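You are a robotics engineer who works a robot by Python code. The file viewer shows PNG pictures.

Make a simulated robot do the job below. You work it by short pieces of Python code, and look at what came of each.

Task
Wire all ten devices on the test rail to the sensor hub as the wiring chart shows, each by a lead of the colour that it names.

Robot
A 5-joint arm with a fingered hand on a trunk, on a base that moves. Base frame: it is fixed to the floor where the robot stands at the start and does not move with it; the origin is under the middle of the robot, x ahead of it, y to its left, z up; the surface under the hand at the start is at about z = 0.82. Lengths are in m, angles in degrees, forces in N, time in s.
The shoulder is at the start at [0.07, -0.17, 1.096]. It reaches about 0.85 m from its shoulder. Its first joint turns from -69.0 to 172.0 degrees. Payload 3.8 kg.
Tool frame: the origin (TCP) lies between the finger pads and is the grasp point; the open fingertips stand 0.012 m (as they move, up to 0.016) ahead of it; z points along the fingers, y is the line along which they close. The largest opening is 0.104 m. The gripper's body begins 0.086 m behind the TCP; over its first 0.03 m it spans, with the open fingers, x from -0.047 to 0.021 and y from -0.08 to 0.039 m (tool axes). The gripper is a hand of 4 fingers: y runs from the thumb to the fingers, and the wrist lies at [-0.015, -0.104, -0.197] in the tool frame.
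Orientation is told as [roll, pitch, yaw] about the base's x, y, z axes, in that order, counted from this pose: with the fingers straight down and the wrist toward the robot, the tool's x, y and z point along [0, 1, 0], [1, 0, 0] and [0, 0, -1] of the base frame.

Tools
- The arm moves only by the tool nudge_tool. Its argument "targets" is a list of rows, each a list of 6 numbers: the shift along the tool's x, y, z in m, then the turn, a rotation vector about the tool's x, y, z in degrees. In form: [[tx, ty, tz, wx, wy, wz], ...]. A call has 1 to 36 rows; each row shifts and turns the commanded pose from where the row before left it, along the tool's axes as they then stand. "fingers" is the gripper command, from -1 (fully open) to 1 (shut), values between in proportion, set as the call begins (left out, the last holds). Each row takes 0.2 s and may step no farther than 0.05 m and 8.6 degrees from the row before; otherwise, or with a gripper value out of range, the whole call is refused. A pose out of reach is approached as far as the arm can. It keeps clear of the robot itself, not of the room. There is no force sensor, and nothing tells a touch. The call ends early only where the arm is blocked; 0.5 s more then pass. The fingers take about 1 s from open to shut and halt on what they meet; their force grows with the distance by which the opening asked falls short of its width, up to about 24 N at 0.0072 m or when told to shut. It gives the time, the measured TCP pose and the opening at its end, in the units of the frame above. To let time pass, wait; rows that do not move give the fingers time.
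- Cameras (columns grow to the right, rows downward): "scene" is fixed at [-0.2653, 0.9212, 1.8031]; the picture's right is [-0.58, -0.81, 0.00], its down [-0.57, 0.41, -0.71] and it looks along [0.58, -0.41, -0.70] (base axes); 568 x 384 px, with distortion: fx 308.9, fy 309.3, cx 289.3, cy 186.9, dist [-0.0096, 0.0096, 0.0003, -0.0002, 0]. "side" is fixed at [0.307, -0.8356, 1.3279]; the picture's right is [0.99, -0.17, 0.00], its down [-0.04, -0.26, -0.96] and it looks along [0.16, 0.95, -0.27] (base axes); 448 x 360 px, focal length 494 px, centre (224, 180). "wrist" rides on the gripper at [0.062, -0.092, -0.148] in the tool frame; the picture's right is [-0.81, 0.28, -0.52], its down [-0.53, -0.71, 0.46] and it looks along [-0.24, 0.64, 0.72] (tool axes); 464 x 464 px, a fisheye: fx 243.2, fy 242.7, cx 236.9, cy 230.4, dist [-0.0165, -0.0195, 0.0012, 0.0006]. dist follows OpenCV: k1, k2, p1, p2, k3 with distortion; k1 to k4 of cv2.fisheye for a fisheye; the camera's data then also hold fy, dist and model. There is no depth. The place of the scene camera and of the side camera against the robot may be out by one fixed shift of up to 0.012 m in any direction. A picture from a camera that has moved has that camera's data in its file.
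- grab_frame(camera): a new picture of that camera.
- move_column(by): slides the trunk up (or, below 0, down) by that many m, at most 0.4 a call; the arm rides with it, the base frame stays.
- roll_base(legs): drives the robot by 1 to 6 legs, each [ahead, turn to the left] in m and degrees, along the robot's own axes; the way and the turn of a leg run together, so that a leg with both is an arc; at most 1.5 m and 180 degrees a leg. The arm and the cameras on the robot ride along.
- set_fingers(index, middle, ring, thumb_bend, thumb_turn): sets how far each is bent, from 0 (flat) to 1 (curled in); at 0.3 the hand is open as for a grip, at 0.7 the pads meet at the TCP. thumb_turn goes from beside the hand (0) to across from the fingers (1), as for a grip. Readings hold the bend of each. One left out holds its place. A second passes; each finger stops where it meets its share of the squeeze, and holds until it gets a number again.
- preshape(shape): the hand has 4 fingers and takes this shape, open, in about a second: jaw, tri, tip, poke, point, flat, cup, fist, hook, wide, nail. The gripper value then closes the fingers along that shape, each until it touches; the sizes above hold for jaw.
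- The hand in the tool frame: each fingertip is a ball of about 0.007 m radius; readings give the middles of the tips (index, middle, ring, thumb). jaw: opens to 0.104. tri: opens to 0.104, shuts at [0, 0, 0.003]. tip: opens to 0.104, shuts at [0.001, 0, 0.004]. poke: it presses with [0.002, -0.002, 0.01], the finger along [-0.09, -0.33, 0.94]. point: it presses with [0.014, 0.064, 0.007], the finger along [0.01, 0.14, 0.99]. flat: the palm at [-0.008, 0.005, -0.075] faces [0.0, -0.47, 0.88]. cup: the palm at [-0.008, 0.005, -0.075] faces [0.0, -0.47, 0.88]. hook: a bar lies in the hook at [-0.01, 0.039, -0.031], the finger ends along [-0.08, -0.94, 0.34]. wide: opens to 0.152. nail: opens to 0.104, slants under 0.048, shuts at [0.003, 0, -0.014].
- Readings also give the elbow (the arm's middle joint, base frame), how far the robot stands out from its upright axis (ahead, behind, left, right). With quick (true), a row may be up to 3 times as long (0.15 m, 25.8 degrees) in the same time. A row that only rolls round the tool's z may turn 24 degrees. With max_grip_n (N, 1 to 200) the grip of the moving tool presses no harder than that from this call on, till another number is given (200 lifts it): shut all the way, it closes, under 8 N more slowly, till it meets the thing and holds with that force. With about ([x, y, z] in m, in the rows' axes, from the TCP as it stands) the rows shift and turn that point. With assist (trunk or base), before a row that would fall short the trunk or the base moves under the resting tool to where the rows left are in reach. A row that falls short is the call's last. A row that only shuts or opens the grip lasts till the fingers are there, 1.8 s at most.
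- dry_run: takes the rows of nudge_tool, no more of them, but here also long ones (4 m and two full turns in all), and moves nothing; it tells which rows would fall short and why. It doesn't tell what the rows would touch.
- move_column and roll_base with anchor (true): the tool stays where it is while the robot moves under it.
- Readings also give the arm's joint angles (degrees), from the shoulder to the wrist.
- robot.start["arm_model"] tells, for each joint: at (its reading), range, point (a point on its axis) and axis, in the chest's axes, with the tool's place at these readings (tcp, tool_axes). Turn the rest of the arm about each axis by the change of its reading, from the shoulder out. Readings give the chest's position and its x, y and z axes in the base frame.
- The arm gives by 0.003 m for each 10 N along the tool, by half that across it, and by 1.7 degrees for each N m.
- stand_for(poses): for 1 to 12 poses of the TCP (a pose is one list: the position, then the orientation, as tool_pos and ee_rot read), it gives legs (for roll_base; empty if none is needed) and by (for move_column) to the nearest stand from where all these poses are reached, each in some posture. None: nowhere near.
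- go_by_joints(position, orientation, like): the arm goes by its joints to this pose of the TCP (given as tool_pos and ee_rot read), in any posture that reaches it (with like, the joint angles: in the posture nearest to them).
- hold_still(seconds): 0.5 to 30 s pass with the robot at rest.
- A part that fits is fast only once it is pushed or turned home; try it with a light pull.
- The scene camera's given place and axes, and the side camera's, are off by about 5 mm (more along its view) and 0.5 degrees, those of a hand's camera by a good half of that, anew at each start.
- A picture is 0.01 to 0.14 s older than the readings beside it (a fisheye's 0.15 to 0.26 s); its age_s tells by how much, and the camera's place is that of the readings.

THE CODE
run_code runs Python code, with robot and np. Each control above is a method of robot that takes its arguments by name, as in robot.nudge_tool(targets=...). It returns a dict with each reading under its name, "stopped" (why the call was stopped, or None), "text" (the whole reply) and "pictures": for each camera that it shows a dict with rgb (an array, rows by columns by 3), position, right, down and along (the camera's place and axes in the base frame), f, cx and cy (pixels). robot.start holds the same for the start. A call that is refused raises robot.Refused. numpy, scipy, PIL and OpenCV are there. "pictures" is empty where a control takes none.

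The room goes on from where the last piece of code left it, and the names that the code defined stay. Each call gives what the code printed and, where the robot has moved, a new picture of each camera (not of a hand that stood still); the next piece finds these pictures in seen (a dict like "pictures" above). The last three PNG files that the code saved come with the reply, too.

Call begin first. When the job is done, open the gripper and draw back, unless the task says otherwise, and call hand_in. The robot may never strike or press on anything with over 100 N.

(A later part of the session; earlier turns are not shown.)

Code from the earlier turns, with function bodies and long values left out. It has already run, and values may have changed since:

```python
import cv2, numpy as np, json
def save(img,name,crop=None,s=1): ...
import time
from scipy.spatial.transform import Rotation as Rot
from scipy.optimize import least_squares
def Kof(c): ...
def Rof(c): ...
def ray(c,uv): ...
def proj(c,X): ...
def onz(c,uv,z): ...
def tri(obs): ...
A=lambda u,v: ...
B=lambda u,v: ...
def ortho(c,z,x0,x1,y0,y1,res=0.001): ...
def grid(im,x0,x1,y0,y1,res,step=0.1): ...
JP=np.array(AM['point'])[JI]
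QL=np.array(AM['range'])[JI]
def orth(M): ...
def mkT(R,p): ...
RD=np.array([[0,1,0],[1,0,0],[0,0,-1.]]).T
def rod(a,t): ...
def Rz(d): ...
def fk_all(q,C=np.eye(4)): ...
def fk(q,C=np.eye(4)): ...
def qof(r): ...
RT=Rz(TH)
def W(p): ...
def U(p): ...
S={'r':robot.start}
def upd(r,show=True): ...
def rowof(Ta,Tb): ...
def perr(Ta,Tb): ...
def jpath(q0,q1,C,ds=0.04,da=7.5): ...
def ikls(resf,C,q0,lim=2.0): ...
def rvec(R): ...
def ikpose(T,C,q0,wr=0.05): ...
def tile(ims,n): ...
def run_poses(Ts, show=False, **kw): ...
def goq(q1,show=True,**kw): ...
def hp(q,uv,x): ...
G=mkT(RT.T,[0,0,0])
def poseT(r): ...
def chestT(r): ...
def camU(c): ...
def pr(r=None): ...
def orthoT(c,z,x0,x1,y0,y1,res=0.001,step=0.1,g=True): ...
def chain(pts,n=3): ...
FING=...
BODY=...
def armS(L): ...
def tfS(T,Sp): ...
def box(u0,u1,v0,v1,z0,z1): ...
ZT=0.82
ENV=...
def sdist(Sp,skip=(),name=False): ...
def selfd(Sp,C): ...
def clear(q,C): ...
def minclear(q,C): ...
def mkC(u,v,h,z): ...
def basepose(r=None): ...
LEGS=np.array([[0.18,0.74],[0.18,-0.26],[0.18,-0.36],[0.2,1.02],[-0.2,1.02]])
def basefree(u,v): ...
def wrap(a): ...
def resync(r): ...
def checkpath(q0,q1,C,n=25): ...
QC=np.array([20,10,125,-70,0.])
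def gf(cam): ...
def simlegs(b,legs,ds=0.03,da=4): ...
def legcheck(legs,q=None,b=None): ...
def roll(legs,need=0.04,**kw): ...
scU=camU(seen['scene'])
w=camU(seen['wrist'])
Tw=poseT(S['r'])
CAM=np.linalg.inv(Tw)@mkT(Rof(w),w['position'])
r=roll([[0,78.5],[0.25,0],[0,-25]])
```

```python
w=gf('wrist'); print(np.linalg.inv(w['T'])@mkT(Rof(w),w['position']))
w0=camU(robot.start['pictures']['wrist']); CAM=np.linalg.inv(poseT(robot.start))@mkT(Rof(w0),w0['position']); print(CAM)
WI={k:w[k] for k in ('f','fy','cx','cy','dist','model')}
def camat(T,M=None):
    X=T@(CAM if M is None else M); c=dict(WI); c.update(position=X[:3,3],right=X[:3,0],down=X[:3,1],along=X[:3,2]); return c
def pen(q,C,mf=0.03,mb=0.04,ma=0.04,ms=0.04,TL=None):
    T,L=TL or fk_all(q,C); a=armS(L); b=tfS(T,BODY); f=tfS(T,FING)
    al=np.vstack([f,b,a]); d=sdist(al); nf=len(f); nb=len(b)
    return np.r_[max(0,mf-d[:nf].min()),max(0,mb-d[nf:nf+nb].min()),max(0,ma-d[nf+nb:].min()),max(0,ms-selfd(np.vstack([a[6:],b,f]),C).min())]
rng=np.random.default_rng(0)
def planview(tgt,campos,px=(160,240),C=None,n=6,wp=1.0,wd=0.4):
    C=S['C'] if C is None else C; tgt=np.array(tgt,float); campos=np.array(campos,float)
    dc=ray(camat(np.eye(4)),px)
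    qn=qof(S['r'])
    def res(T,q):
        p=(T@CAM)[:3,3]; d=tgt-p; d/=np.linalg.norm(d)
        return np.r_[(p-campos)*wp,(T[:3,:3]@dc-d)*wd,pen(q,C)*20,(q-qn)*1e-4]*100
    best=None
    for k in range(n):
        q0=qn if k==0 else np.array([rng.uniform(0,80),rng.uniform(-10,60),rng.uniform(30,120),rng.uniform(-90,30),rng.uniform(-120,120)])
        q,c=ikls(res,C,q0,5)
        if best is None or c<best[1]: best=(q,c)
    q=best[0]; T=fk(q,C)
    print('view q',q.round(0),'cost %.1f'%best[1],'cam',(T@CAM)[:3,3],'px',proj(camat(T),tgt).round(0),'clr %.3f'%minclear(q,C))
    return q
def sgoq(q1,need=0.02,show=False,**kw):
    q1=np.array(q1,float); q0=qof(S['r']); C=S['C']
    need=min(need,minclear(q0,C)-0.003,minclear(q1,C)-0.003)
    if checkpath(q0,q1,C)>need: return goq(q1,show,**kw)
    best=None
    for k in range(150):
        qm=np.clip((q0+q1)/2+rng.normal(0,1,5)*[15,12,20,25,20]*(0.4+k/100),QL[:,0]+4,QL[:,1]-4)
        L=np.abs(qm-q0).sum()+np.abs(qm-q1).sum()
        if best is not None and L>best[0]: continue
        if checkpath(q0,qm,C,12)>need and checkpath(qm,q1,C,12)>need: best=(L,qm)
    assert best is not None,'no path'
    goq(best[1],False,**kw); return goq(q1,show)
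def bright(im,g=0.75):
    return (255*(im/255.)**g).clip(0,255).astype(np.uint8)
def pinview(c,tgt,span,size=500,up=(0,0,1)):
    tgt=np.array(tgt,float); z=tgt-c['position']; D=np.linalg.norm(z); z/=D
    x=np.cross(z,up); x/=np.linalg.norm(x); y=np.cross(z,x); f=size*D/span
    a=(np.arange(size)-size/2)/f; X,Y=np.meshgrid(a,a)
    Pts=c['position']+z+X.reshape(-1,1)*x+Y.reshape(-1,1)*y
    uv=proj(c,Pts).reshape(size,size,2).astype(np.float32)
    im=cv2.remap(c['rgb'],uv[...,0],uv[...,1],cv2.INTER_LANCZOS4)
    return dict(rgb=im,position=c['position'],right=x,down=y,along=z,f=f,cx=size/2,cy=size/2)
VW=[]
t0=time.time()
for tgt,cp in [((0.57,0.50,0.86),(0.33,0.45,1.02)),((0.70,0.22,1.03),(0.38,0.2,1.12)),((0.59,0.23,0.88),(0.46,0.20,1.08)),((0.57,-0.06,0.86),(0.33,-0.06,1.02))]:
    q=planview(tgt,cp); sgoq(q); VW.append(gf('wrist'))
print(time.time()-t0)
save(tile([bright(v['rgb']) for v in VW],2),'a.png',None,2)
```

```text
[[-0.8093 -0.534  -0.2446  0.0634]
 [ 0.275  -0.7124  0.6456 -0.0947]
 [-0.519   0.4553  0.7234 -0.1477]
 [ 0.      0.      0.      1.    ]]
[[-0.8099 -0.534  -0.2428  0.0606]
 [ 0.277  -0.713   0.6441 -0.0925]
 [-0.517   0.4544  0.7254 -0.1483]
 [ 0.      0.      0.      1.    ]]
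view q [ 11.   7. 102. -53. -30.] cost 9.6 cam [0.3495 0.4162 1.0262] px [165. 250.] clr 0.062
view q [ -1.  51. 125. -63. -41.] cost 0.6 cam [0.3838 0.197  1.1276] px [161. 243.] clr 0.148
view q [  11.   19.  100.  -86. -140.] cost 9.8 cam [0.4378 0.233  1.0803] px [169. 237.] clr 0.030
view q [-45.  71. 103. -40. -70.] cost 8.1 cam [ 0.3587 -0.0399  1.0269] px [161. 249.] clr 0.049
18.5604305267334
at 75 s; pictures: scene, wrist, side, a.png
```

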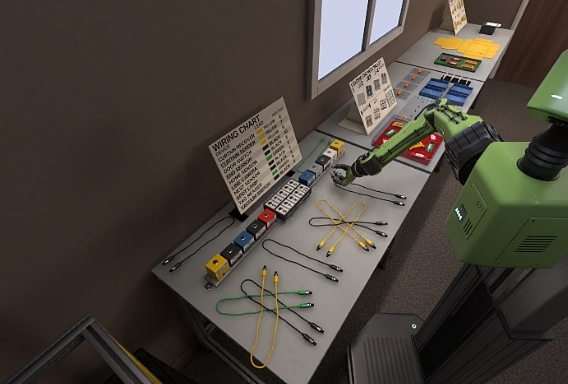

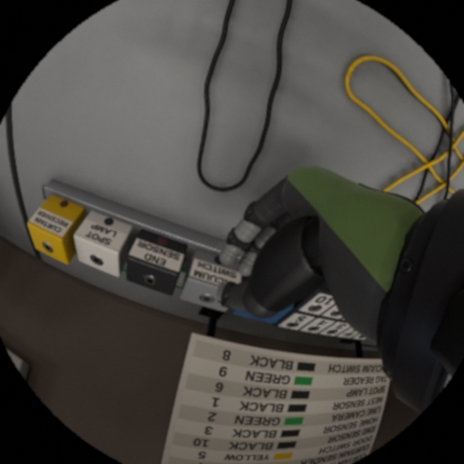

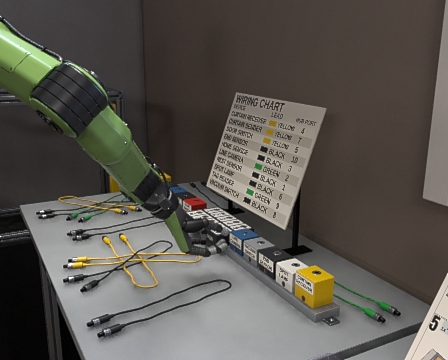

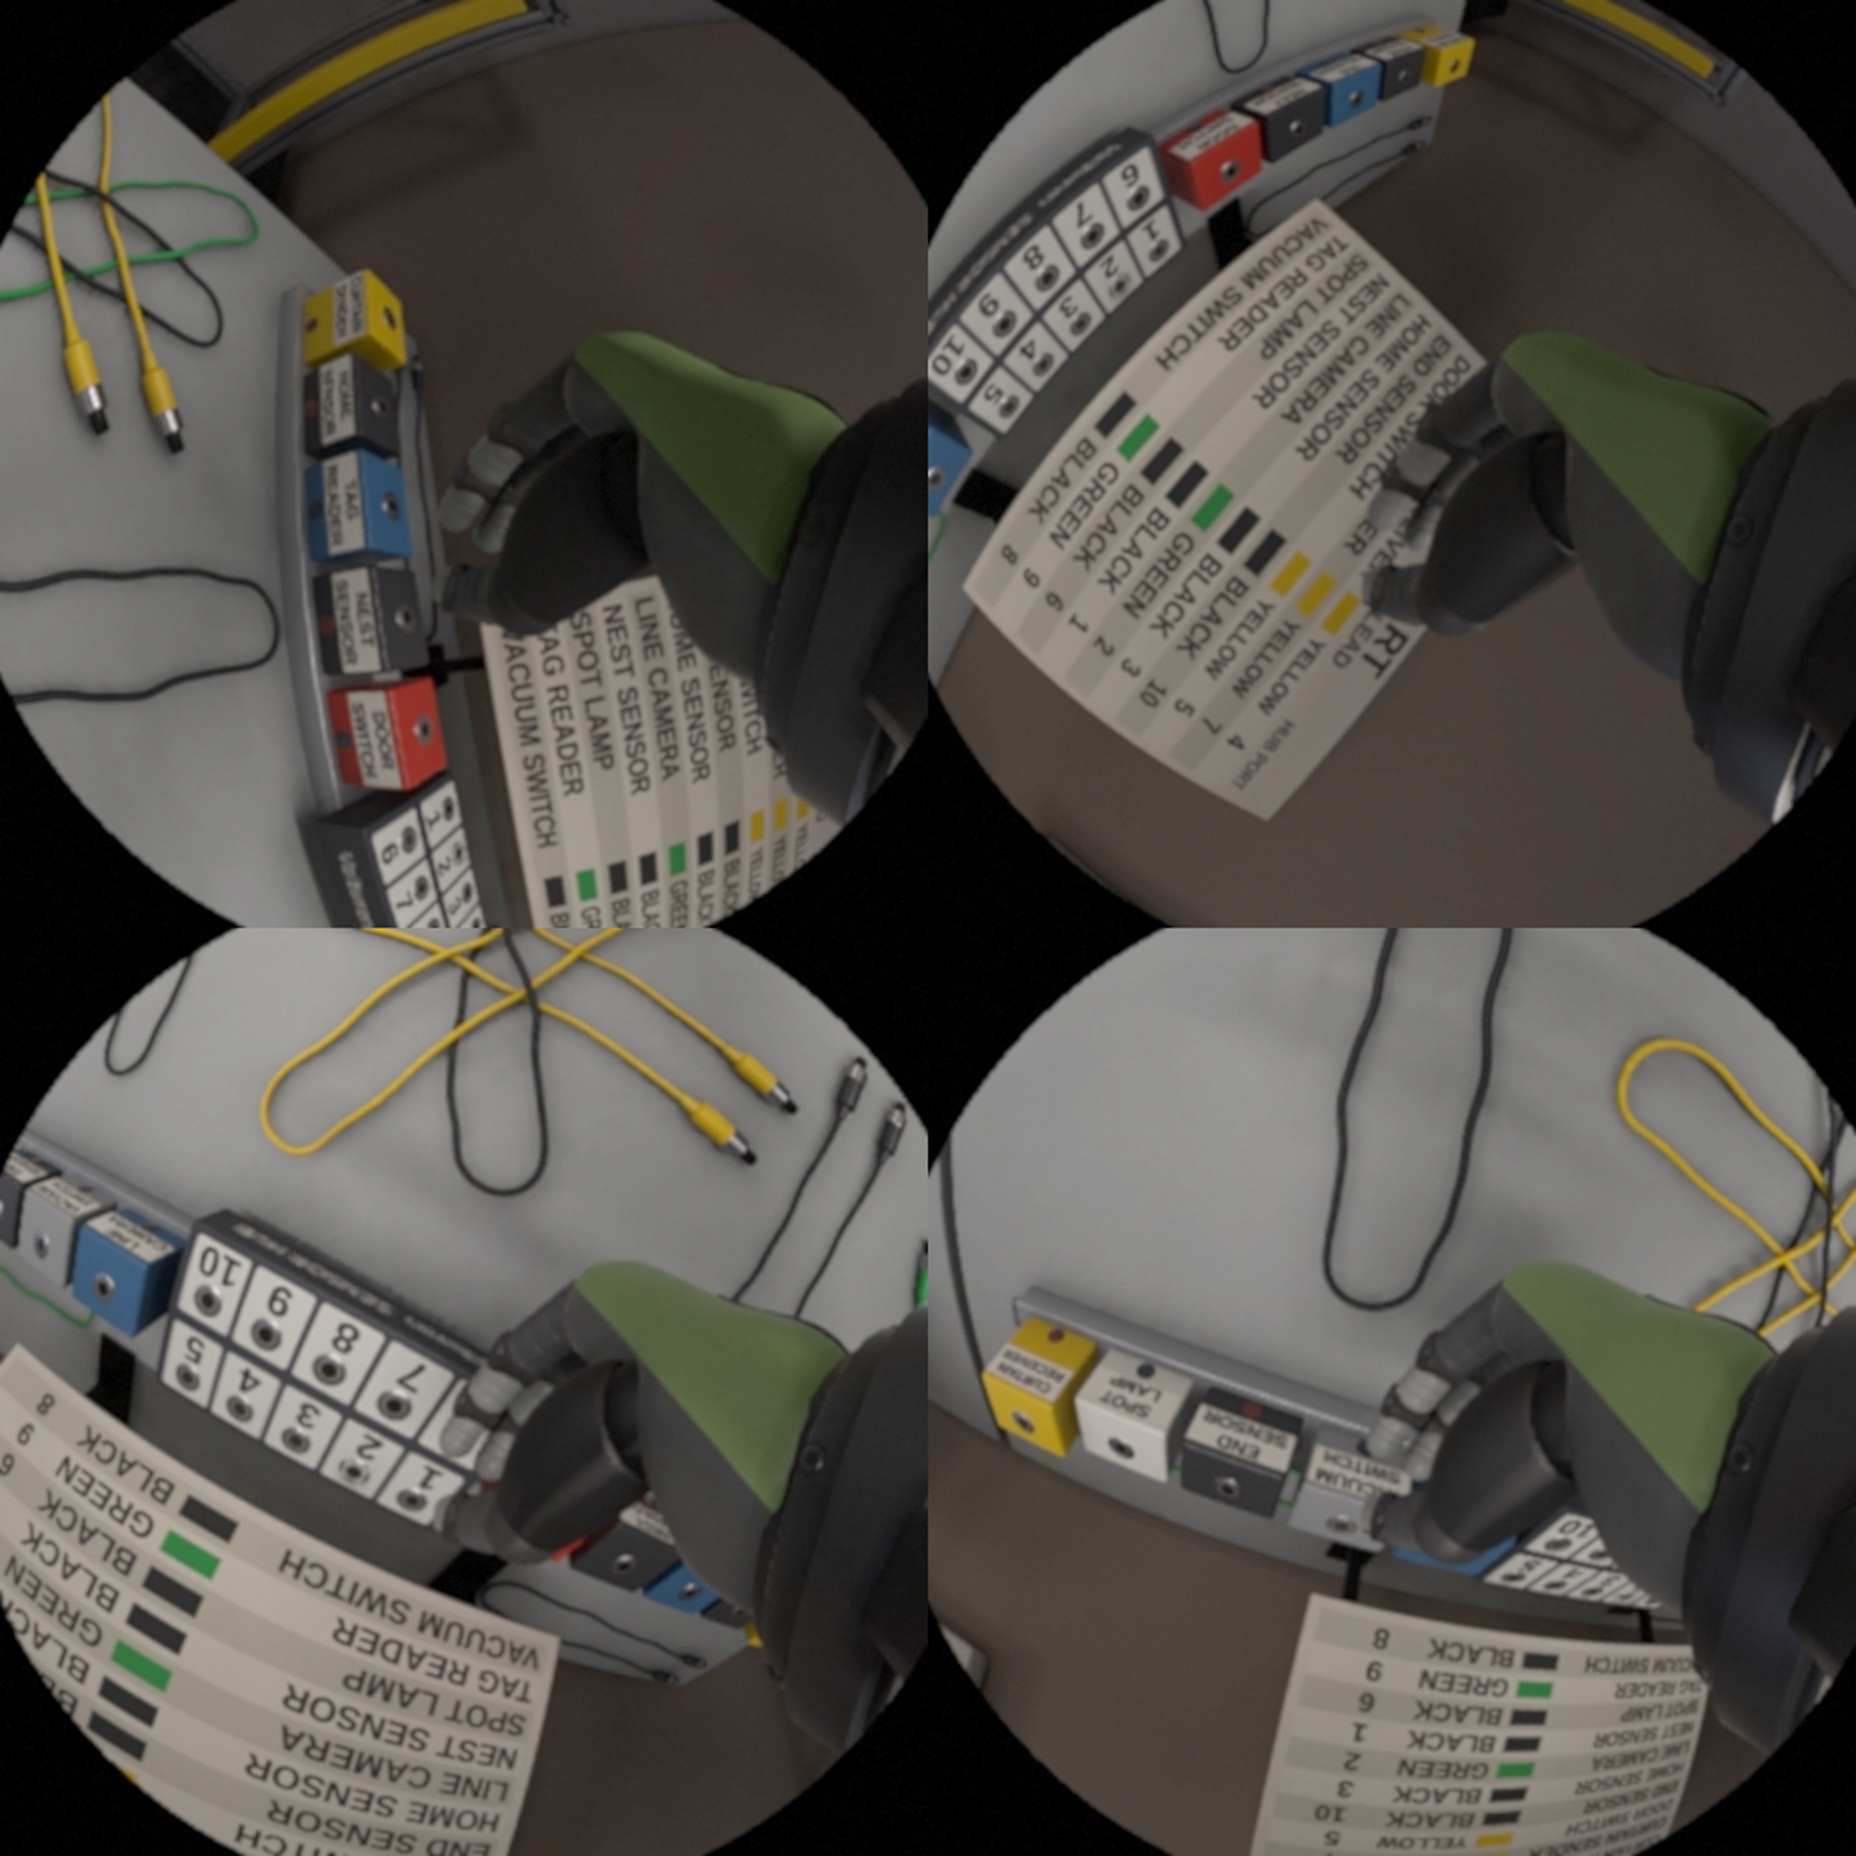

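```python
for v in VW: print((np.linalg.inv(v['T'])@mkT(Rof(v),v['position']))[:3,3], perr(CAM,np.linalg.inv(v['T'])@mkT(Rof(v),v['position']))[3:])
save(bright(orthoT(VW[2],0.88,0.52,0.66,0.02,0.36,0.00025,0.02)),'a.png')
save(bright(orthoT(VW[0],0.827,0.36,0.50,0.48,0.62,0.0002,0.02)),'b.png')
```

```text
[ 0.0635 -0.0937 -0.1482] [-0.1577 -0.0045  0.1143]
[ 0.0634 -0.0937 -0.148 ] [-0.0529 -0.0284 -0.0545]
[ 0.0625 -0.0909 -0.1492] [-0.0397 -0.1534  0.1054]
[ 0.0624 -0.0893 -0.1493] [-0.1801 -0.1924  0.1099]
at 75 s; pictures: a.png, b.png
```

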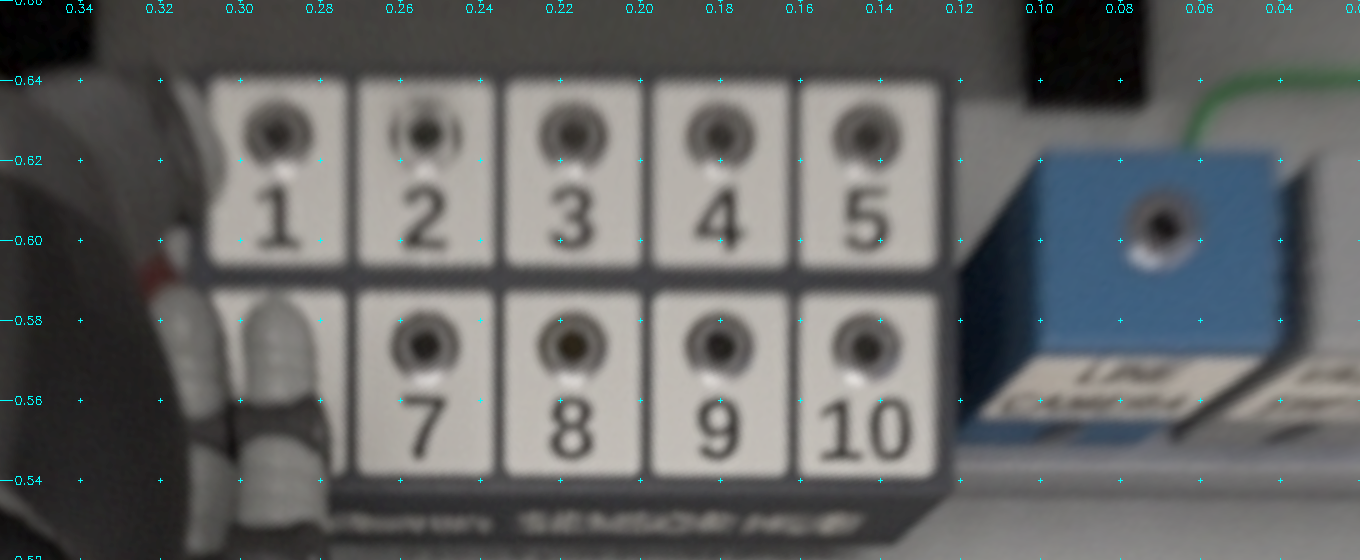

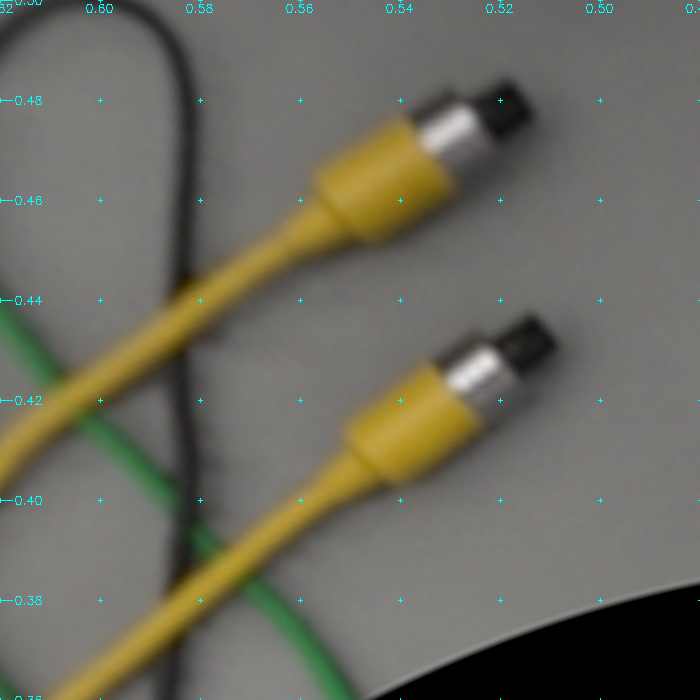

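```python
def gf(cam):
    r=robot.grab_frame(camera=cam); c=camU(r['pictures'][cam]); c['name']=cam; c['T']=poseT(S['r']); c['r']={k:v for k,v in S['r'].items() if k not in('pictures','text')}; c['Tc']=S['Tc'].copy(); return c
def hold(s=0.5): return upd(robot.hold_still(seconds=s),False)
def jq(r):
    return fk(qof(r),chestT(r))
CV=[]
specs=[((0.59,0.21,0.88),(0.40,0.10,1.02),(150,240)),((0.59,0.21,0.88),(0.45,0.12,1.12),(130,200)),((0.59,0.21,0.88),(0.38,0.25,1.08),(140,300)),((0.59,0.21,0.88),(0.36,0.05,0.98),(160,200)),
 ((0.59,0.21,0.88),(0.52,0.15,1.15),(150,250)),((0.59,0.21,0.88),(0.42,0.30,1.12),(220,100)),((0.59,0.21,0.88),(0.42,0.20,1.1),(220,390)),((0.59,0.21,0.88),(0.45,0.0,1.1),(130,330))]
for tgt,cp,px in specs:
    q=planview(tgt,cp,px,n=4); sgoq(q); hold(); v=gf('wrist'); CV.append(v)
    X=mkT(Rof(v),v['position'])
    print('  pic-tool',perr(v['T']@CAM,X),' fk-tool',perr(v['T'],jq(v['r'])),' cmd-tool',perr(v['T'],v['Tc']))
save(tile([bright(v['rgb']) for v in CV],4),'a.png',None,1)
```

```text
view q [-26.  70.  98.  -6.  15.] cost 0.5 cam [0.3977 0.0992 1.0195] px [149. 240.] clr 0.086
  pic-tool [-0.747   0.5714 -3.9569  0.0233 -0.0257 -0.1058]  fk-tool [-0.6056 -1.8847 -1.7053 -0.1034 -0.0249 -0.0131]  cmd-tool [ 0.3611 -1.0476 -0.2054 -0.1389 -0.176  -0.1547]
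view q [-47. 112.  95. -11.  62.] cost 0.2 cam [0.4492 0.1197 1.1208] px [130. 200.] clr 0.070
  pic-tool [-1.4199  1.393  -1.7934 -0.0399  0.1036  0.0271]  fk-tool [ 0.4    -1.5934  0.002  -0.1286  0.0912  0.024 ]  cmd-tool [ 0.1177  1.0441  1.4223 -0.0775  0.2277  0.0991]
view q [ -8.  50. 116. -57.  29.] cost 0.4 cam [0.3802 0.2493 1.0803] px [140. 300.] clr 0.119
  pic-tool [-1.229   2.7443 -2.2955 -0.0069 -0.216  -0.2368]  fk-tool [-0.04   -1.3098  0.3957 -0.0514 -0.0512 -0.1975]  cmd-tool [ 0.3285  1.0984  0.4044 -0.0177 -0.1186 -0.1587]
view q [ -32.   45.   94.    8. -149.] cost 4.9 cam [0.382  0.0534 0.9826] px [154. 199.] clr 0.039
  pic-tool [-0.2203 -1.1665 -0.8969  0.0817  0.1158 -0.2633]  fk-tool [-0.2339 -1.7371  0.2608 -0.015  -0.0342 -0.2244]  cmd-tool [-0.7186  0.0133  0.6572 -0.0276 -0.0914 -0.2998]
view q [ -61.  109.   91.   -6. -167.] cost 12.8 cam [0.5043 0.1226 1.1246] px [167. 256.] clr 0.040
  pic-tool [ 1.1986  0.3707 -1.7816  0.0679  0.0484 -0.2719]  fk-tool [ 1.3544 -2.4881 -0.359   0.096  -0.0951 -0.2607]  cmd-tool [ 0.9688  0.0389  0.3664  0.0044 -0.0047 -0.2455]
view q [  0.  16. 114. -74. 151.] cost 6.0 cam [0.4192 0.3014 1.119 ] px [220. 100.] clr 0.069
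  pic-tool [ 0.9549 -1.2239 -0.7489 -0.0298  0.0997 -0.0245]  fk-tool [ 0.8043 -1.1186  1.1594 -0.0027 -0.0883  0.0706]  cmd-tool [ 0.2793 -1.1608  0.3187  0.0391 -0.0853 -0.0525]
view q [-13.  59.  98. -12.  79.] cost 0.6 cam [0.4203 0.2002 1.1003] px [220. 390.] clr 0.087
  pic-tool [-0.6418  2.427   1.2086  0.1514  0.0153 -0.1145]  fk-tool [-0.2898  0.95    1.9898  0.0636  0.0403  0.0236]  cmd-tool [-0.3319  0.8362  2.1485 -0.0019 -0.026  -0.0047]
view q [-18.  69.  60.  40.  93.] cost 0.2 cam [0.4502 0.0002 1.1   ] px [130. 330.] clr 0.072
  pic-tool [-1.9424  0.9767 -1.7214 -0.0331 -0.1037 -0.0825]  fk-tool [-0.1832 -0.4061  0.2609 -0.0412 -0.0852  0.0127]  cmd-tool [-0.6419  0.2126  0.7821 -0.0652 -0.0774 -0.0023]
at 113 s; pictures: scene, wrist, side, a.png
```

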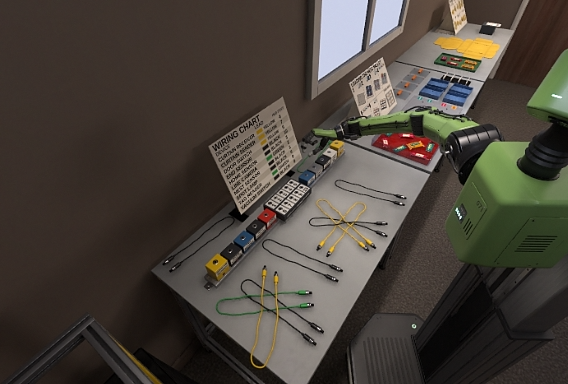

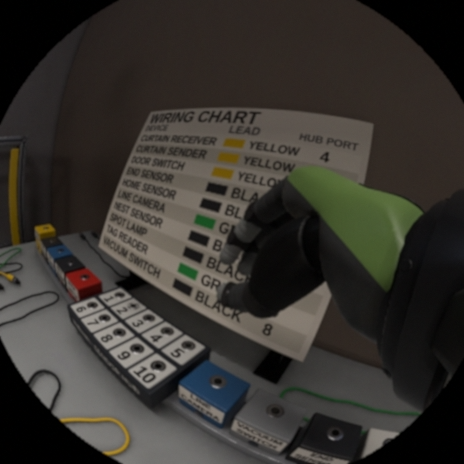

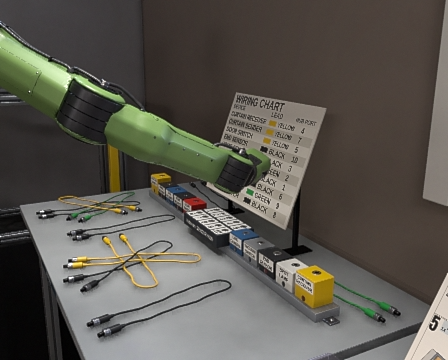

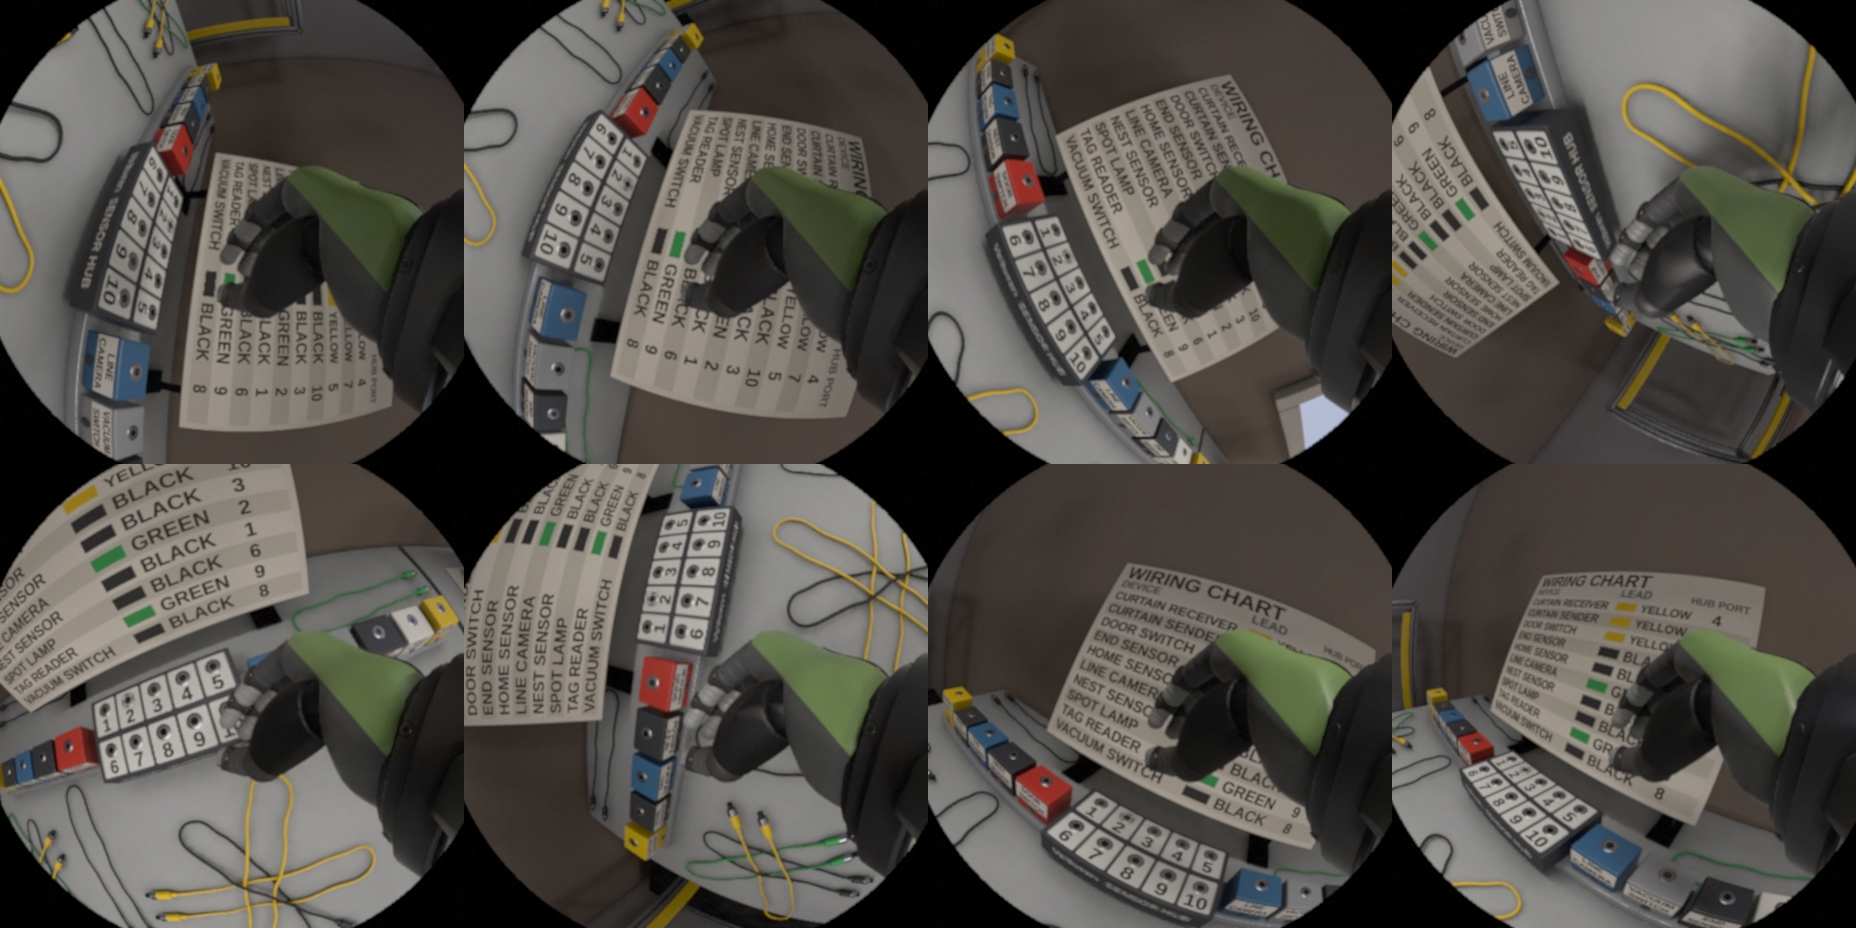

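```python
HM=np.zeros((464,464),np.uint8)
cv2.fillPoly(HM,[np.array([(212,255),(245,195),(285,160),(330,158),(400,185),(464,180),(464,430),(400,420),(375,360),(325,305),(270,325),(210,310)])],1)
yy,xx=np.mgrid[:464,:464]; HM[np.hypot(xx-237,yy-230)>238]=1; HM[:4]=1;HM[-4:]=1;HM[:,:4]=1;HM[:,-4:]=1
def gray(c):
    if 'g' not in c: c['g']=cv2.cvtColor(c['rgb'],cv2.COLOR_RGB2GRAY).astype(np.float32)
    return c['g']
def patch(c,X,ax,ay,hw,res):
    n=int(round(hw/res)); a=np.arange(-n,n+1)*res; A_,B_=np.meshgrid(a,a)
    uv=proj(c,X+A_.reshape(-1,1)*ax+B_.reshape(-1,1)*ay).reshape(len(a),len(a),2).astype(np.float32)
    return cv2.remap(gray(c),uv[...,0],uv[...,1],cv2.INTER_CUBIC),uv
def vis(c,uv):
    u=uv.reshape(-1,2)[::7].round().astype(int)
    if u.min()<0 or u[:,0].max()>=c['rgb'].shape[1] or u[:,1].max()>=c['rgb'].shape[0]: return False
    return c.get('name')!='wrist' or not HM[u[:,1],u[:,0]].any()
def match(tp,im):
    m=cv2.matchTemplate(im,tp,cv2.TM_CCOEFF_NORMED); j,i=np.unravel_index(m.argmax(),m.shape)
    if min(i,j)==0 or i==m.shape[1]-1 or j==m.shape[0]-1: return None,0
    dx=0.5*(m[j,i-1]-m[j,i+1])/(m[j,i-1]-2*m[j,i]+m[j,i+1]); dy=0.5*(m[j-1,i]-m[j+1,i])/(m[j-1,i]-2*m[j,i]+m[j+1,i])
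    return np.array([i+dx-(m.shape[1]-1)/2,j+dy-(m.shape[0]-1)/2]),m[j,i]
def withpose(c,X):
    d=dict(c); d.update(position=X[:3,3],right=X[:3,0],down=X[:3,1],along=X[:3,2]); return d
def camT(c): return mkT(Rof(c),c['position'])
AV=VW+CV
for v in AV: gray(v)
FE=[]
for u in (0.553,0.606):
    for k in range(5): FE.append([np.array([u,0.2905-0.0368*k,0.88]),np.array([0,-1.,0]),np.array([-1.,0,0]),0.011])
up=np.array([np.sin(np.radians(20.9)),0,np.cos(np.radians(20.9))]); c0=np.array([0.66,0,0.897])
for s in (0.03,0.08,0.13,0.18,0.23):
    for v in (0.40,0.35,0.22,0.17,0.13,0.06): FE.append([c0+up*s+[0,v,0],np.array([0,-1.,0]),-up,0.018])
def observe(cams,FE,srch,thr=0.8):
    obs=[]
    for j,(X,ax,ay,hw) in enumerate(FE):
        n=np.cross(ay,ax); res=hw/22; cand=[]
        for i,c in enumerate(cams):
            d=c['position']-X; D=np.linalg.norm(d); cs=abs(d@n)/D
            p,uv=patch(c,X,ax,ay,hw+0.003,res)
            if cs>0.3 and vis(c,uv): cand.append((cs/D,i))
        if len(cand)<3: continue
        cand.sort(reverse=True); i0=cand[0][1]; tp,_=patch(cams[i0],X,ax,ay,hw,res)
        if tp.std()<6: continue
        o=[(i0,j,proj(cams[i0],X))]
        for _,i in cand[1:]:
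            im,_=patch(cams[i],X,ax,ay,hw+srch,res); d,s=match(tp,im)
            if s>thr: o.append((i,j,proj(cams[i],X+d[0]*res*ax+d[1]*res*ay)))
        if len(o)>=3: obs+=o
    return obs
def se3(x): return mkT(Rot.from_rotvec(x[3:]).as_matrix(),x[:3])
def BA(cams0,FE,obs):
    nc=len(cams0); js=sorted({o[1] for o in obs}); jm={j:k for k,j in enumerate(js)}
    P0=np.array([FE[j][0] for j in js]); oc=np.array([o[0] for o in obs]); oj=np.array([jm[o[1]] for o in obs]); ouv=np.array([o[2] for o in obs])
    T0s=[camT(c) for c in cams0]
    def un(x):
        M=se3(x[:6]); return M,[T0s[i]@M@se3(x[6+6*i:12+6*i]) for i in range(nc)],P0+x[6+6*nc:].reshape(-1,3)
    def f(x):
        M,Ts,Pp=un(x); r=np.zeros((len(obs),2))
        for i in range(nc):
            m=oc==i
            if m.any(): r[m]=proj(withpose(cams0[i],Ts[i]),Pp[oj[m]])-ouv[m]
        return np.r_[r.ravel()/0.15,(x[6:6+6*nc].reshape(-1,6)/np.r_[[0.001]*3,[0.002]*3]).ravel(),x[:6]/np.r_[[0.004]*3,[0.008]*3]]
    s=least_squares(f,np.zeros(6+6*nc+3*len(js)),loss='soft_l1',f_scale=2,x_scale=0.001,max_nfev=30)
    M,Ts,Pp=un(s.x); rr=np.linalg.norm(s.fun[:2*len(obs)].reshape(-1,2),axis=1)*0.15
    print('nobs',len(obs),'med px %.3f'%np.median(rr),'90%% %.3f'%np.percentile(rr,90),'M',s.x[:3]*1000,np.degrees(s.x[3:6]))
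    return M,Ts,dict(zip(js,Pp))
cams=AV
for it,sr in enumerate((0.010,0.004,0.002)):
    obs=observe(cams,FE,sr); M,Tcs,Pp=BA(AV,FE,obs)
    cams=[withpose(c,T) for c,T in zip(AV,Tcs)]
    for j,p in Pp.items(): FE[j][0]=p
print(np.array([FE[j][0] for j in range(10)]))
print(np.bincount([o[0] for o in obs]))
def fitsrc(Tsrc,Tcs,name):
    def f(x):
        return np.array([perr(se3(x[:6])@T@CAM@se3(x[6:]),X)*[1,1,1,5,5,5] for T,X in zip(Tsrc,Tcs)]).ravel()
    s=least_squares(f,np.zeros(12),x_scale=0.001); e=s.fun.reshape(-1,6)/[1,1,1,5,5,5]
    print(name,'rms',np.sqrt((e**2).mean(0)),'H',s.x[:3]*1000,np.degrees(s.x[3:6]),'cam',(CAM@se3(s.x[6:]))[:3,3]); return s.x,e
fitsrc([v['T'] for v in AV],Tcs,'tool')
fitsrc([camT(v)@np.linalg.inv(CAM) for v in AV],Tcs,'pic')
fitsrc([jq(v['r']) for v in CV],Tcs[4:],'fk')
fitsrc([v['Tc'] for v in CV],Tcs[4:],'cmd')
```

```text
nobs 251 med px 0.056 90% 0.103 M [1.3292 1.9934 1.254 ] [ 0.1246  0.0554 -0.0198]
nobs 264 med px 0.052 90% 0.094 M [1.2666 1.9873 1.3726] [ 0.1145  0.062  -0.0117]
nobs 267 med px 0.051 90% 0.096 M [1.2649 1.9878 1.3639] [ 0.1148  0.063  -0.011 ]
[[0.5554 0.2913 0.873 ]
 [0.5574 0.2563 0.8729]
 [0.5575 0.2183 0.8728]
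 [0.5578 0.1801 0.8726]
 [0.5592 0.143  0.8724]
 [0.6093 0.2915 0.8729]
 [0.6122 0.2567 0.8728]
 [0.6067 0.2182 0.8727]
 [0.6068 0.1802 0.8725]
 [0.6142 0.1432 0.8722]]
[ 9 32 21 20 19 25 22 27 22 24 21 25]
tool rms [0.6925 0.6092 0.7292 0.1331 0.0815 0.1398] H [-2.1872  2.6444 -1.301 ] [ 0.1103  0.0613 -0.0813] cam [ 0.06   -0.0924 -0.147 ]
pic rms [0.4275 0.6207 0.5041 0.1474 0.0641 0.0731] H [ 0.0264 -0.3726  0.0119] [-0.0178  0.003   0.0127] cam [ 0.0582 -0.0928 -0.1471]
fk rms [0.3181 0.805  0.5492 0.0378 0.0526 0.0531] H [-1.2318  2.3911 -1.7613] [ 0.0317  0.0458 -0.0342] cam [ 0.0593 -0.0928 -0.1474]
cmd rms [0.3233 0.4723 0.5515 0.06   0.0861 0.0511] H [-2.8687  2.3643 -1.3557] [ 0.1318  0.1028 -0.0469] cam [ 0.0598 -0.0925 -0.1463]
at 113 s; pictures: none, as the robot has not moved
```

```python
xs,_=fitsrc([camT(v)@np.linalg.inv(CAM) for v in AV],Tcs,'pic')
CAM0=CAM.copy(); MPIC=se3(xs[6:])
CAMT=CAM0@MPIC; CAMT[:3,3]=[0.0594,-0.0927,-0.147]
AVc=cams
TZ=fk(np.zeros(5)); SH=np.array([0.0699,-0.1694,0.0001]); E0=np.array([0.0296,-0.3395]); F0=np.array([-0.0296,-0.2836])
WR_T=np.linalg.inv(TZ)@np.array([0.0699,-0.1695,-0.623,1]); WR_T=WR_T[:3]; A_T=TZ[:3,:3].T@np.array([0,0,-1.]); print(WR_T,A_T)
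def ikv(T,Bs,br=0):
    # Bs (N,4): u,v,h,z ; returns q (N,5), out-of-plane angle, ok
    w=T[:3,:3]@WR_T+T[:3,3]; a=T[:3,:3]@A_T; x=T[:3,0]
    h=np.radians(Bs[:,2]); c,s=np.cos(h),np.sin(h)
    loc=lambda X:np.c_[c*X[...,0]+s*X[...,1],-s*X[...,0]+c*X[...,1],X[...,2]+0*c]
    p=loc(w-Bs[:,[0,1,3]])-SH; a=loc(a); x=loc(x)
    D2=(p**2).sum(1); le,lf=np.linalg.norm(E0),np.linalg.norm(F0)
    cg=(D2-le**2-lf**2)/(2*le*lf); ok=np.abs(cg)<1
    q4=np.arccos(np.clip(cg,-1,1))+np.arctan2(E0[0],-E0[1])-np.arctan2(F0[0],-F0[1])
    wx=E0[0]+F0[0]*np.cos(q4)-F0[1]*np.sin(q4); wz=E0[1]+F0[0]*np.sin(q4)+F0[1]*np.cos(q4)
    s2=p[:,1]/wz; ok&=np.abs(s2)<1; q2=np.arcsin(np.clip(s2,-1,1))
    if br: q2=np.pi-q2
    q1=np.arctan2(p[:,0],-p[:,2])-np.arctan2(wx,-wz*np.cos(q2)); q1=(q1+np.pi*.6)%(2*np.pi)-np.pi*.6
    def un(X):
        c1,s1=np.cos(q1),np.sin(q1); X=np.c_[c1*X[:,0]+s1*X[:,2],X[:,1],-s1*X[:,0]+c1*X[:,2]]
        c2,s2=np.cos(q2),np.sin(q2); return np.c_[X[:,0],c2*X[:,1]-s2*X[:,2],s2*X[:,1]+c2*X[:,2]]
    aL=un(a); xL=un(x); th=np.arctan2(aL[:,0],-aL[:,2]); e=np.degrees(np.arcsin(np.clip(aL[:,1],-1,1)))
    xf=np.cos(th)*xL[:,0]+np.sin(th)*xL[:,2]
    q7=np.arctan2(xf,xL[:,1])
    q=np.degrees(np.c_[q1,q2,q4,th-q4,q7]); q[:,3]=wrap(q[:,3])
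    return q,e,ok
qt=np.array([20,40,80,-50,60.]); Bt=np.array([[-0.1,0.3,30,1.3]]); print(ikv(fk(qt,mkC(*Bt[0])),Bt))
ims=[]
for i,(u,v) in ((0,(0.445,0.54)),(9,(0.445,0.54)),(2,(0.325,0.335)),(8,(0.325,0.335))):
    ims.append(bright(orthoT(AVc[i],0.8275,u-0.05,u+0.05,v-0.05,v+0.05,0.0002,0.01)))
save(tile(ims,2),'a.png')
```

```text
pic rms [0.4275 0.6207 0.5041 0.1474 0.0641 0.0731] H [ 0.0264 -0.3726  0.0119] [-0.0178  0.003   0.0127] cam [ 0.0582 -0.0928 -0.1471]
[-0.015  -0.1043 -0.1972] [0.     0.6017 0.7987]
(array([[ 19.9961,  40.0105,  79.991 , -49.9805,  60.0011]]), array([0.0134]), array([ True]))
at 113 s; pictures: a.png
```

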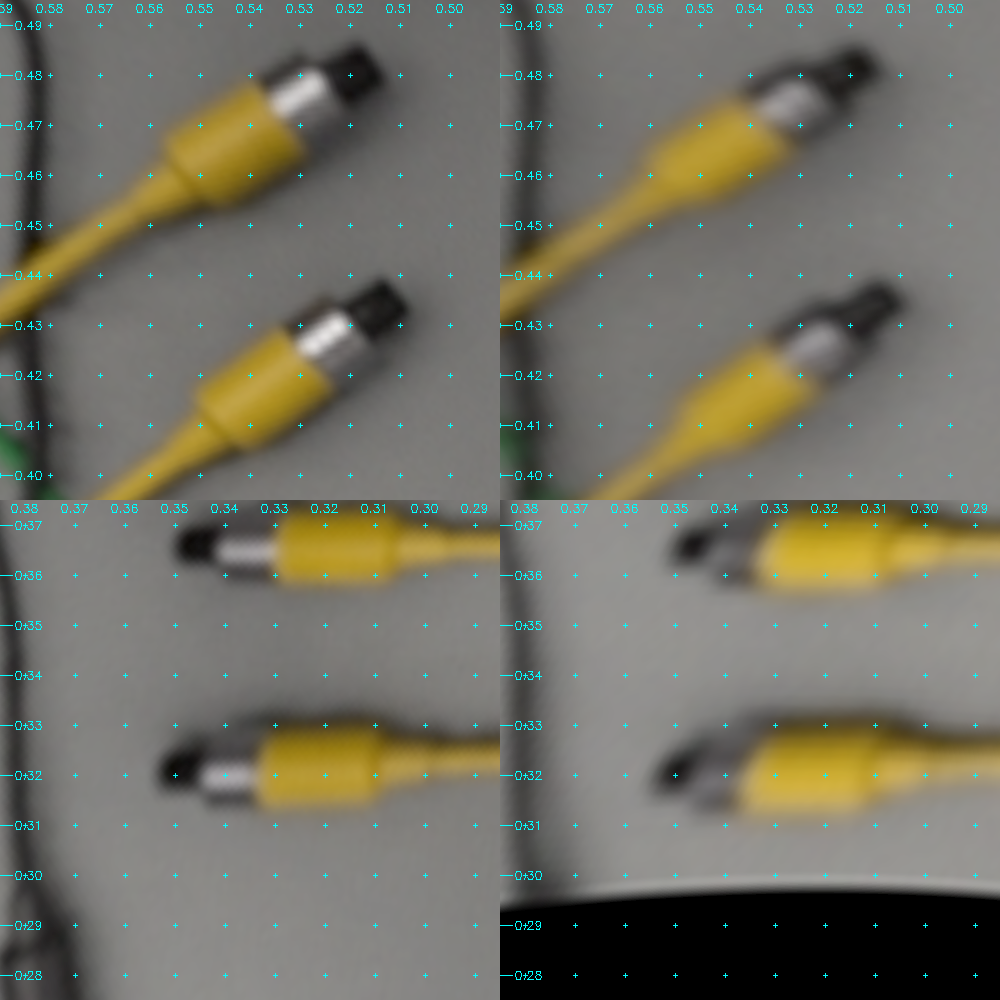

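```python
GT=np.array([0,-0.001,0.003]); ZP=0.8275
def graspT(g,yaw,phi,psi=0,gt=None):
    p=np.radians(phi); Rl=np.array([[np.sin(p),0,np.cos(p)],[0,-1,0],[np.cos(p),0,-np.sin(p)]]).T
    R=Rz(yaw)@rod((1,0,0),np.radians(psi))@Rl
    return mkT(R,np.array(g)-R@(GT if gt is None else gt))
def insT(g,h,phi):
    p=np.radians(phi); Rl=np.array([[-np.cos(p),0,-np.sin(p)],[0,1,0],[np.sin(p),0,-np.cos(p)]]).T
    R=Rz(h)@Rl; return mkT(R,np.array(g)-R@GT)
def sampleB(n,lo=(-0.5,-0.55,-70,1.02),hi=(-0.01,0.68,170,1.46)):
    Bs=rng.uniform(lo,hi,(n,4)); d=np.min(np.linalg.norm(Bs[:,None,:2]-LEGS[None],axis=2),1)
    return Bs[d>0.37]
def jm(q): 
    m=np.minimum(q-QL[:,0],QL[:,1]-q); m[...,2]=np.minimum(m[...,2],q[...,2]-20); return m.min(-1)
def stands(T,n=400000,tol=1.0,mj=12,Bs=None,nmax=150,need=0.035):
    Bs=sampleB(n) if Bs is None else Bs
    q,e,ok=ikv(T,Bs); m=ok&(np.abs(e)<tol)&(jm(q)>mj); Bs=Bs[m]; q=q[m]; out=[]
    for b,qq in list(zip(Bs,q))[:nmax]:
        c=clear(qq,mkC(*b))
        if c['a'][0]>need and c['s']>need: out.append(np.r_[b,qq,c['a'][0],c['b'][0]])
    return np.array(out),m.sum()
for nm,T in (('pick185',graspT((0.255,0.428,ZP),185,72)),('pick90',graspT((0.32,0.32,ZP),90,72)),('pick-90',graspT((0.32,0.32,ZP),-90,72)),('pick0',graspT((0.32,0.32,ZP),0,72)),('ins0',insT((0.6,0.29,0.9),0,72)),('ins-30',insT((0.6,0.29,0.9),-30,72)),('ins20',insT((0.6,0.29,0.9),20,72))):
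    o,n=stands(T); print(nm,n,len(o))
    if len(o):
        o=o[np.argsort(o[:,2])]; print(o[np.linspace(0,len(o)-1,7).astype(int)].round(2))
```

```text
pick185 60 60
[[ -0.19   0.04  94.66   1.27 -52.33  87.72  86.67  17.85  98.41   0.15   0.07]
 [ -0.08   0.04 109.16   1.36 -52.16  63.93  92.93   2.89  85.99   0.15   0.07]
 [ -0.16   0.11 112.05   1.41 -52.86  53.54  69.16  25.55  77.79   0.15   0.07]
 [ -0.12   0.05 114.27   1.4  -50.38  56.31  75.14  17.01  82.37   0.15   0.07]
 [ -0.16   0.12 117.85   1.44 -48.13  44.62  53.76  35.07  73.4    0.15   0.07]
 [ -0.21  -0.12 123.53   1.28 -48.65  71.6   43.93  41.93 104.69   0.15   0.07]
 [ -0.16  -0.11 133.75   1.36 -43.46  57.38  34.2   43.03  97.69   0.15   0.07]]
pick90 1537 134
[[ -0.38   0.27   6.55   1.04  52.69 -10.22  75.47 -88.46  18.6    0.06   0.07]
 [ -0.07   0.45  29.92   1.4  -40.45  32.42 106.27 -26.7   66.12   0.15   0.07]
 [ -0.46   0.04  42.39   1.14  56.12  13.95  45.26 -62.13  39.78   0.13   0.07]
 [ -0.31   0.03  52.2    1.17  25.32  19.44  94.93 -84.28  55.69   0.04   0.07]
 [ -0.28   0.22  64.09   1.41 -22.3   40.58  82.75 -35.28  94.67   0.15   0.07]
 [ -0.25  -0.13  83.28   1.3    9.67  35.86  78.43 -67.86  89.74   0.15   0.07]
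 [ -0.29  -0.01 123.53   1.44 -44.32  44.35  42.86 -16.74 156.56   0.15   0.07]]
pick-90 0 0
pick0 204 150
[[  -0.28    0.64   19.8     1.22    8.64   40.19   97.11 -102.04  110.89    0.11    0.07]
 [  -0.33    0.57   33.01    1.29    4.76   41.02   83.8   -94.38  123.34    0.15    0.07]
 [  -0.46    0.56   38.48    1.17   32.08   47.65   59.69  -93.54  107.46    0.13    0.07]
 [  -0.31    0.57   45.21    1.45   -2.19   37.59   52.02  -64.96  137.64    0.15    0.07]
 [  -0.21    0.48   51.83    1.43  -21.58   34.35   83.48  -84.56  154.34    0.15    0.07]
 [  -0.24    0.36   62.67    1.46  -11.11   30.03   71.6   -87.09  157.73    0.15    0.07]
 [  -0.32   -0.01   87.96    1.31   32.13   39.41   33.98  -98.91  152.75    0.15    0.07]]
ins0 756 116
[[ -0.09   0.45  25.77   1.15 -18.64  74.51 103.7   -0.87  -8.08   0.1    0.03]
 [ -0.09   0.33  40.45   1.37 -11.76  38.68  77.55   9.22 -39.8    0.1    0.03]
 [ -0.12   0.01  44.15   1.3   23.24   9.21  66.18 -14.14 -70.22   0.1    0.03]
 [ -0.2   -0.09  50.03   1.25  47.15  12.37  34.51  -6.83 -70.2    0.1    0.03]
 [ -0.2   -0.02  61.71   1.26  22.54  33.42  62.74 -16.07 -47.16   0.1    0.03]
 [ -0.19   0.01  70.94   1.12  -6.7   72.96  91.37 -34.22   0.29   0.1    0.03]
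 [ -0.2   -0.29 108.82   1.13  -0.52  75.29  38.29 -19.22   6.66   0.1    0.03]]
ins-30 769 110
[[ -0.24   0.39  -0.96   1.11  51.42  -9.21  54.55 -30.76 -85.01   0.04   0.03]
 [ -0.07   0.44  13.17   1.3    4.71  13.04  92.62 -22.19 -65.44   0.09   0.03]
 [ -0.13   0.47  28.57   1.14  -3.51  58.   109.54 -42.16 -17.6    0.07   0.03]
 [ -0.16   0.42  37.17   1.07 -13.61  85.92 112.21 -50.14  13.97   0.11   0.03]
 [ -0.34   0.27  47.58   1.12  37.71  43.02  57.99 -31.68 -45.07   0.06   0.03]
 [ -0.35   0.18  66.97   1.1   22.2   63.1   56.68 -34.69 -20.5    0.08   0.03]
 [ -0.18  -0.11 114.03   1.27 -35.68  68.54  48.4  -52.32  49.48   0.11   0.03]]
ins20 171 150
[[ -0.02   0.41  29.07   1.24 -28.03  67.84  96.54  23.93 -21.76   0.07   0.03]
 [ -0.06   0.21  45.13   1.21 -21.99  64.02 107.24  -2.5  -19.18   0.07   0.03]
 [ -0.22   0.33  51.49   1.21 -17.24  70.94  58.44  38.8   -9.91   0.07   0.03]
 [ -0.18   0.22  58.68   1.3  -13.85  57.38  60.86  28.66 -21.49   0.07   0.03]
 [ -0.04   0.04  64.22   1.44  -4.26  28.67  60.89  17.54 -49.31   0.07   0.03]
 [ -0.26   0.14  70.86   1.24  -9.49  65.36  42.47  34.43 -10.94   0.07   0.03]
 [ -0.21  -0.24  99.28   1.12  -9.39  78.78  44.17   5.56   8.64   0.07   0.03]]
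at 113 s; pictures: none, as the robot has not moved
```

```python
ENV['hub']=box(0.535,0.65,0.12,0.315,0.8,0.874); ENV['rail']=box(0.56,0.635,-0.25,0.70,0.8,0.876)
def colfree(Bs):
    Bs=np.atleast_2d(Bs); h=np.radians(Bs[:,2]); m=np.full(len(Bs),-9.)
    for x,y in ((-0.26,0.1),(-0.26,-0.1),(-0.08,0.1),(-0.08,-0.1)):
        m=np.maximum(m,Bs[:,0]+x*np.cos(h)-y*np.sin(h))
    return 0.135-m
def sampleB(n,lo=(-0.5,-0.65,-70,1.05),hi=(-0.01,0.66,200,1.46)):
    Bs=rng.uniform(lo,hi,(n,4)); d=np.min(np.linalg.norm(Bs[:,None,:2]-LEGS[None],axis=2),1)
    return Bs[(d>0.37)&(colfree(Bs)>0.06)]
def feas(Tfun,pars,Bs,mj=10):
    # for each base find parameter where out-of-plane angle crosses zero; returns par,q (nan if none)
    N=len(Bs); bp=np.full(N,np.nan); bq=np.full((N,5),np.nan); prev=None
    for p in pars:
        q,e,ok=ikv(Tfun(p),Bs); ok=ok&(jm(q)>mj)
        if prev is not None:
            p0,q0,e0,ok0=prev; m=ok&ok0&(e*e0<=0)&(np.abs(q-q0).max(1)<40)&np.isnan(bp)
            t=(e0/(e0-e+1e-12))[m]; bp[m]=p0+(p-p0)*t; bq[m]=q0[m]+(q[m]-q0[m])*t[:,None]
        prev=(p,q,e,ok)
    return bp,bq
def baselegs(b0,b1):
    opts=[]; d=np.array(b1[:2])-b0[:2]; L=np.linalg.norm(d)
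    if L<0.008: return [[[0,wrap(b1[2]-b0[2])]]]
    a=np.degrees(np.arctan2(d[1],d[0]))
    for s,aa in ((1,a),(-1,a+180)):
        opts.append([[0,wrap(aa-b0[2])],[s*L,0],[0,wrap(b1[2]-aa)]])
    opts.sort(key=lambda l:abs(l[0][1])+abs(l[2][1]))
    return opts
Bs=sampleB(300000,lo=(-0.45,-0.5,70,1.1),hi=(-0.02,0.4,150,1.46))
g=(0.255,0.428,ZP)
ps,qp=feas(lambda s:graspT(g,185,72,s),np.arange(-20,21,5),Bs); m=~np.isnan(ps); print(m.sum())
for lo in range(-20,20,5):
    mm=m&(ps>=lo)&(ps<lo+5); print(lo,mm.sum(), np.nanmax(jm(qp[mm])) if mm.any() else 0)
B2=Bs[m]; ps=ps[m]; qp=qp[m]
best=[]
for z in (1.1,1.2,1.3,1.4):
    B3=B2.copy(); B3[:,3]=z
    hs,qi=feas(lambda h:insT((0.625,0.29,0.895),h,72),np.arange(-40,41,5),B3)
    for k in np.where(~np.isnan(hs))[0]: best.append(np.r_[B2[k],ps[k],qp[k],z,hs[k],qi[k]])
best=np.array(best); print(len(best))
sc_=np.abs(best[:,4])+np.abs(best[:,11])*0.3-np.minimum(jm(best[:,5:10]),20)-np.minimum(jm(best[:,12:17]),20)
print(best[np.argsort(sc_)[:12]].round(2))
```

```text
2911
-20 568 35.3334333965186
-15 699 31.802246359283593
-10 610 28.296095412854285
-5 536 24.275132310147363
0 362 18.965126960056928
5 121 15.751984037248512
10 15 12.810009740566166
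15 0 0
142
[[ -0.2   -0.15 115.08   1.22  -3.76 -45.98  83.72  55.49  34.87 109.42   1.2  -18.52 -45.44  76.45  39.72 -33.34  56.4 ]
 [ -0.23  -0.1  110.64   1.24  -3.13 -47.15  82.13  58.1   35.6  104.79   1.2  -22.57 -44.73  76.71  40.57 -34.13  55.66]
 [ -0.22  -0.12 111.48   1.23  -2.25 -47.74  84.83  58.    35.15 108.2    1.2  -22.87 -37.81  75.38  38.85 -34.91  49.15]
 [ -0.22  -0.1  110.47   1.24  -3.69 -46.64  81.91  58.86  34.86 104.35   1.2  -21.64 -48.33  77.91  42.7  -34.71  59.03]
 [ -0.18  -0.01 118.03   1.38  -4.66 -43.92  56.54  54.81  33.03  84.21   1.3  -36.31 -45.35  61.49  40.63 -47.72  61.52]
 [ -0.18  -0.01 122.66   1.39  -0.9  -46.12  55.42  50.11  35.31  87.49   1.3  -34.41 -50.34  58.8   37.   -43.16  66.78]
 [ -0.16  -0.02 118.4    1.37  -0.89 -48.1   61.61  61.21  27.71  90.57   1.3  -34.18 -48.47  62.5   45.36 -49.9   63.71]
 [ -0.18   0.01 118.6    1.38  -0.69 -48.16  58.28  56.05  32.74  87.45   1.3  -37.08 -46.34  60.37  37.92 -45.37  62.84]
 [ -0.16  -0.03 114.94   1.36  -4.48 -45.48  62.66  65.68  24.81  88.19   1.3  -38.74 -37.4   63.04  44.84 -55.21  54.18]
 [ -0.22  -0.12 112.25   1.24  -5.25 -44.93  80.68  56.14  36.03 104.14   1.2  -23.57 -35.75  74.35  35.77 -33.49  47.45]
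 [ -0.19  -0.08 104.63   1.24  -5.89 -45.08  84.93  74.57  22.93 102.87   1.2  -37.4  -18.21  72.32  51.   -59.1   32.44]
 [ -0.24   0.02  96.12   1.25  -2.71 -49.71  85.77  75.04  28.54  97.53   1.2  -36.91 -27.2   75.49  53.84 -51.49  38.66]]
at 113 s; pictures: none, as the robot has not moved
```

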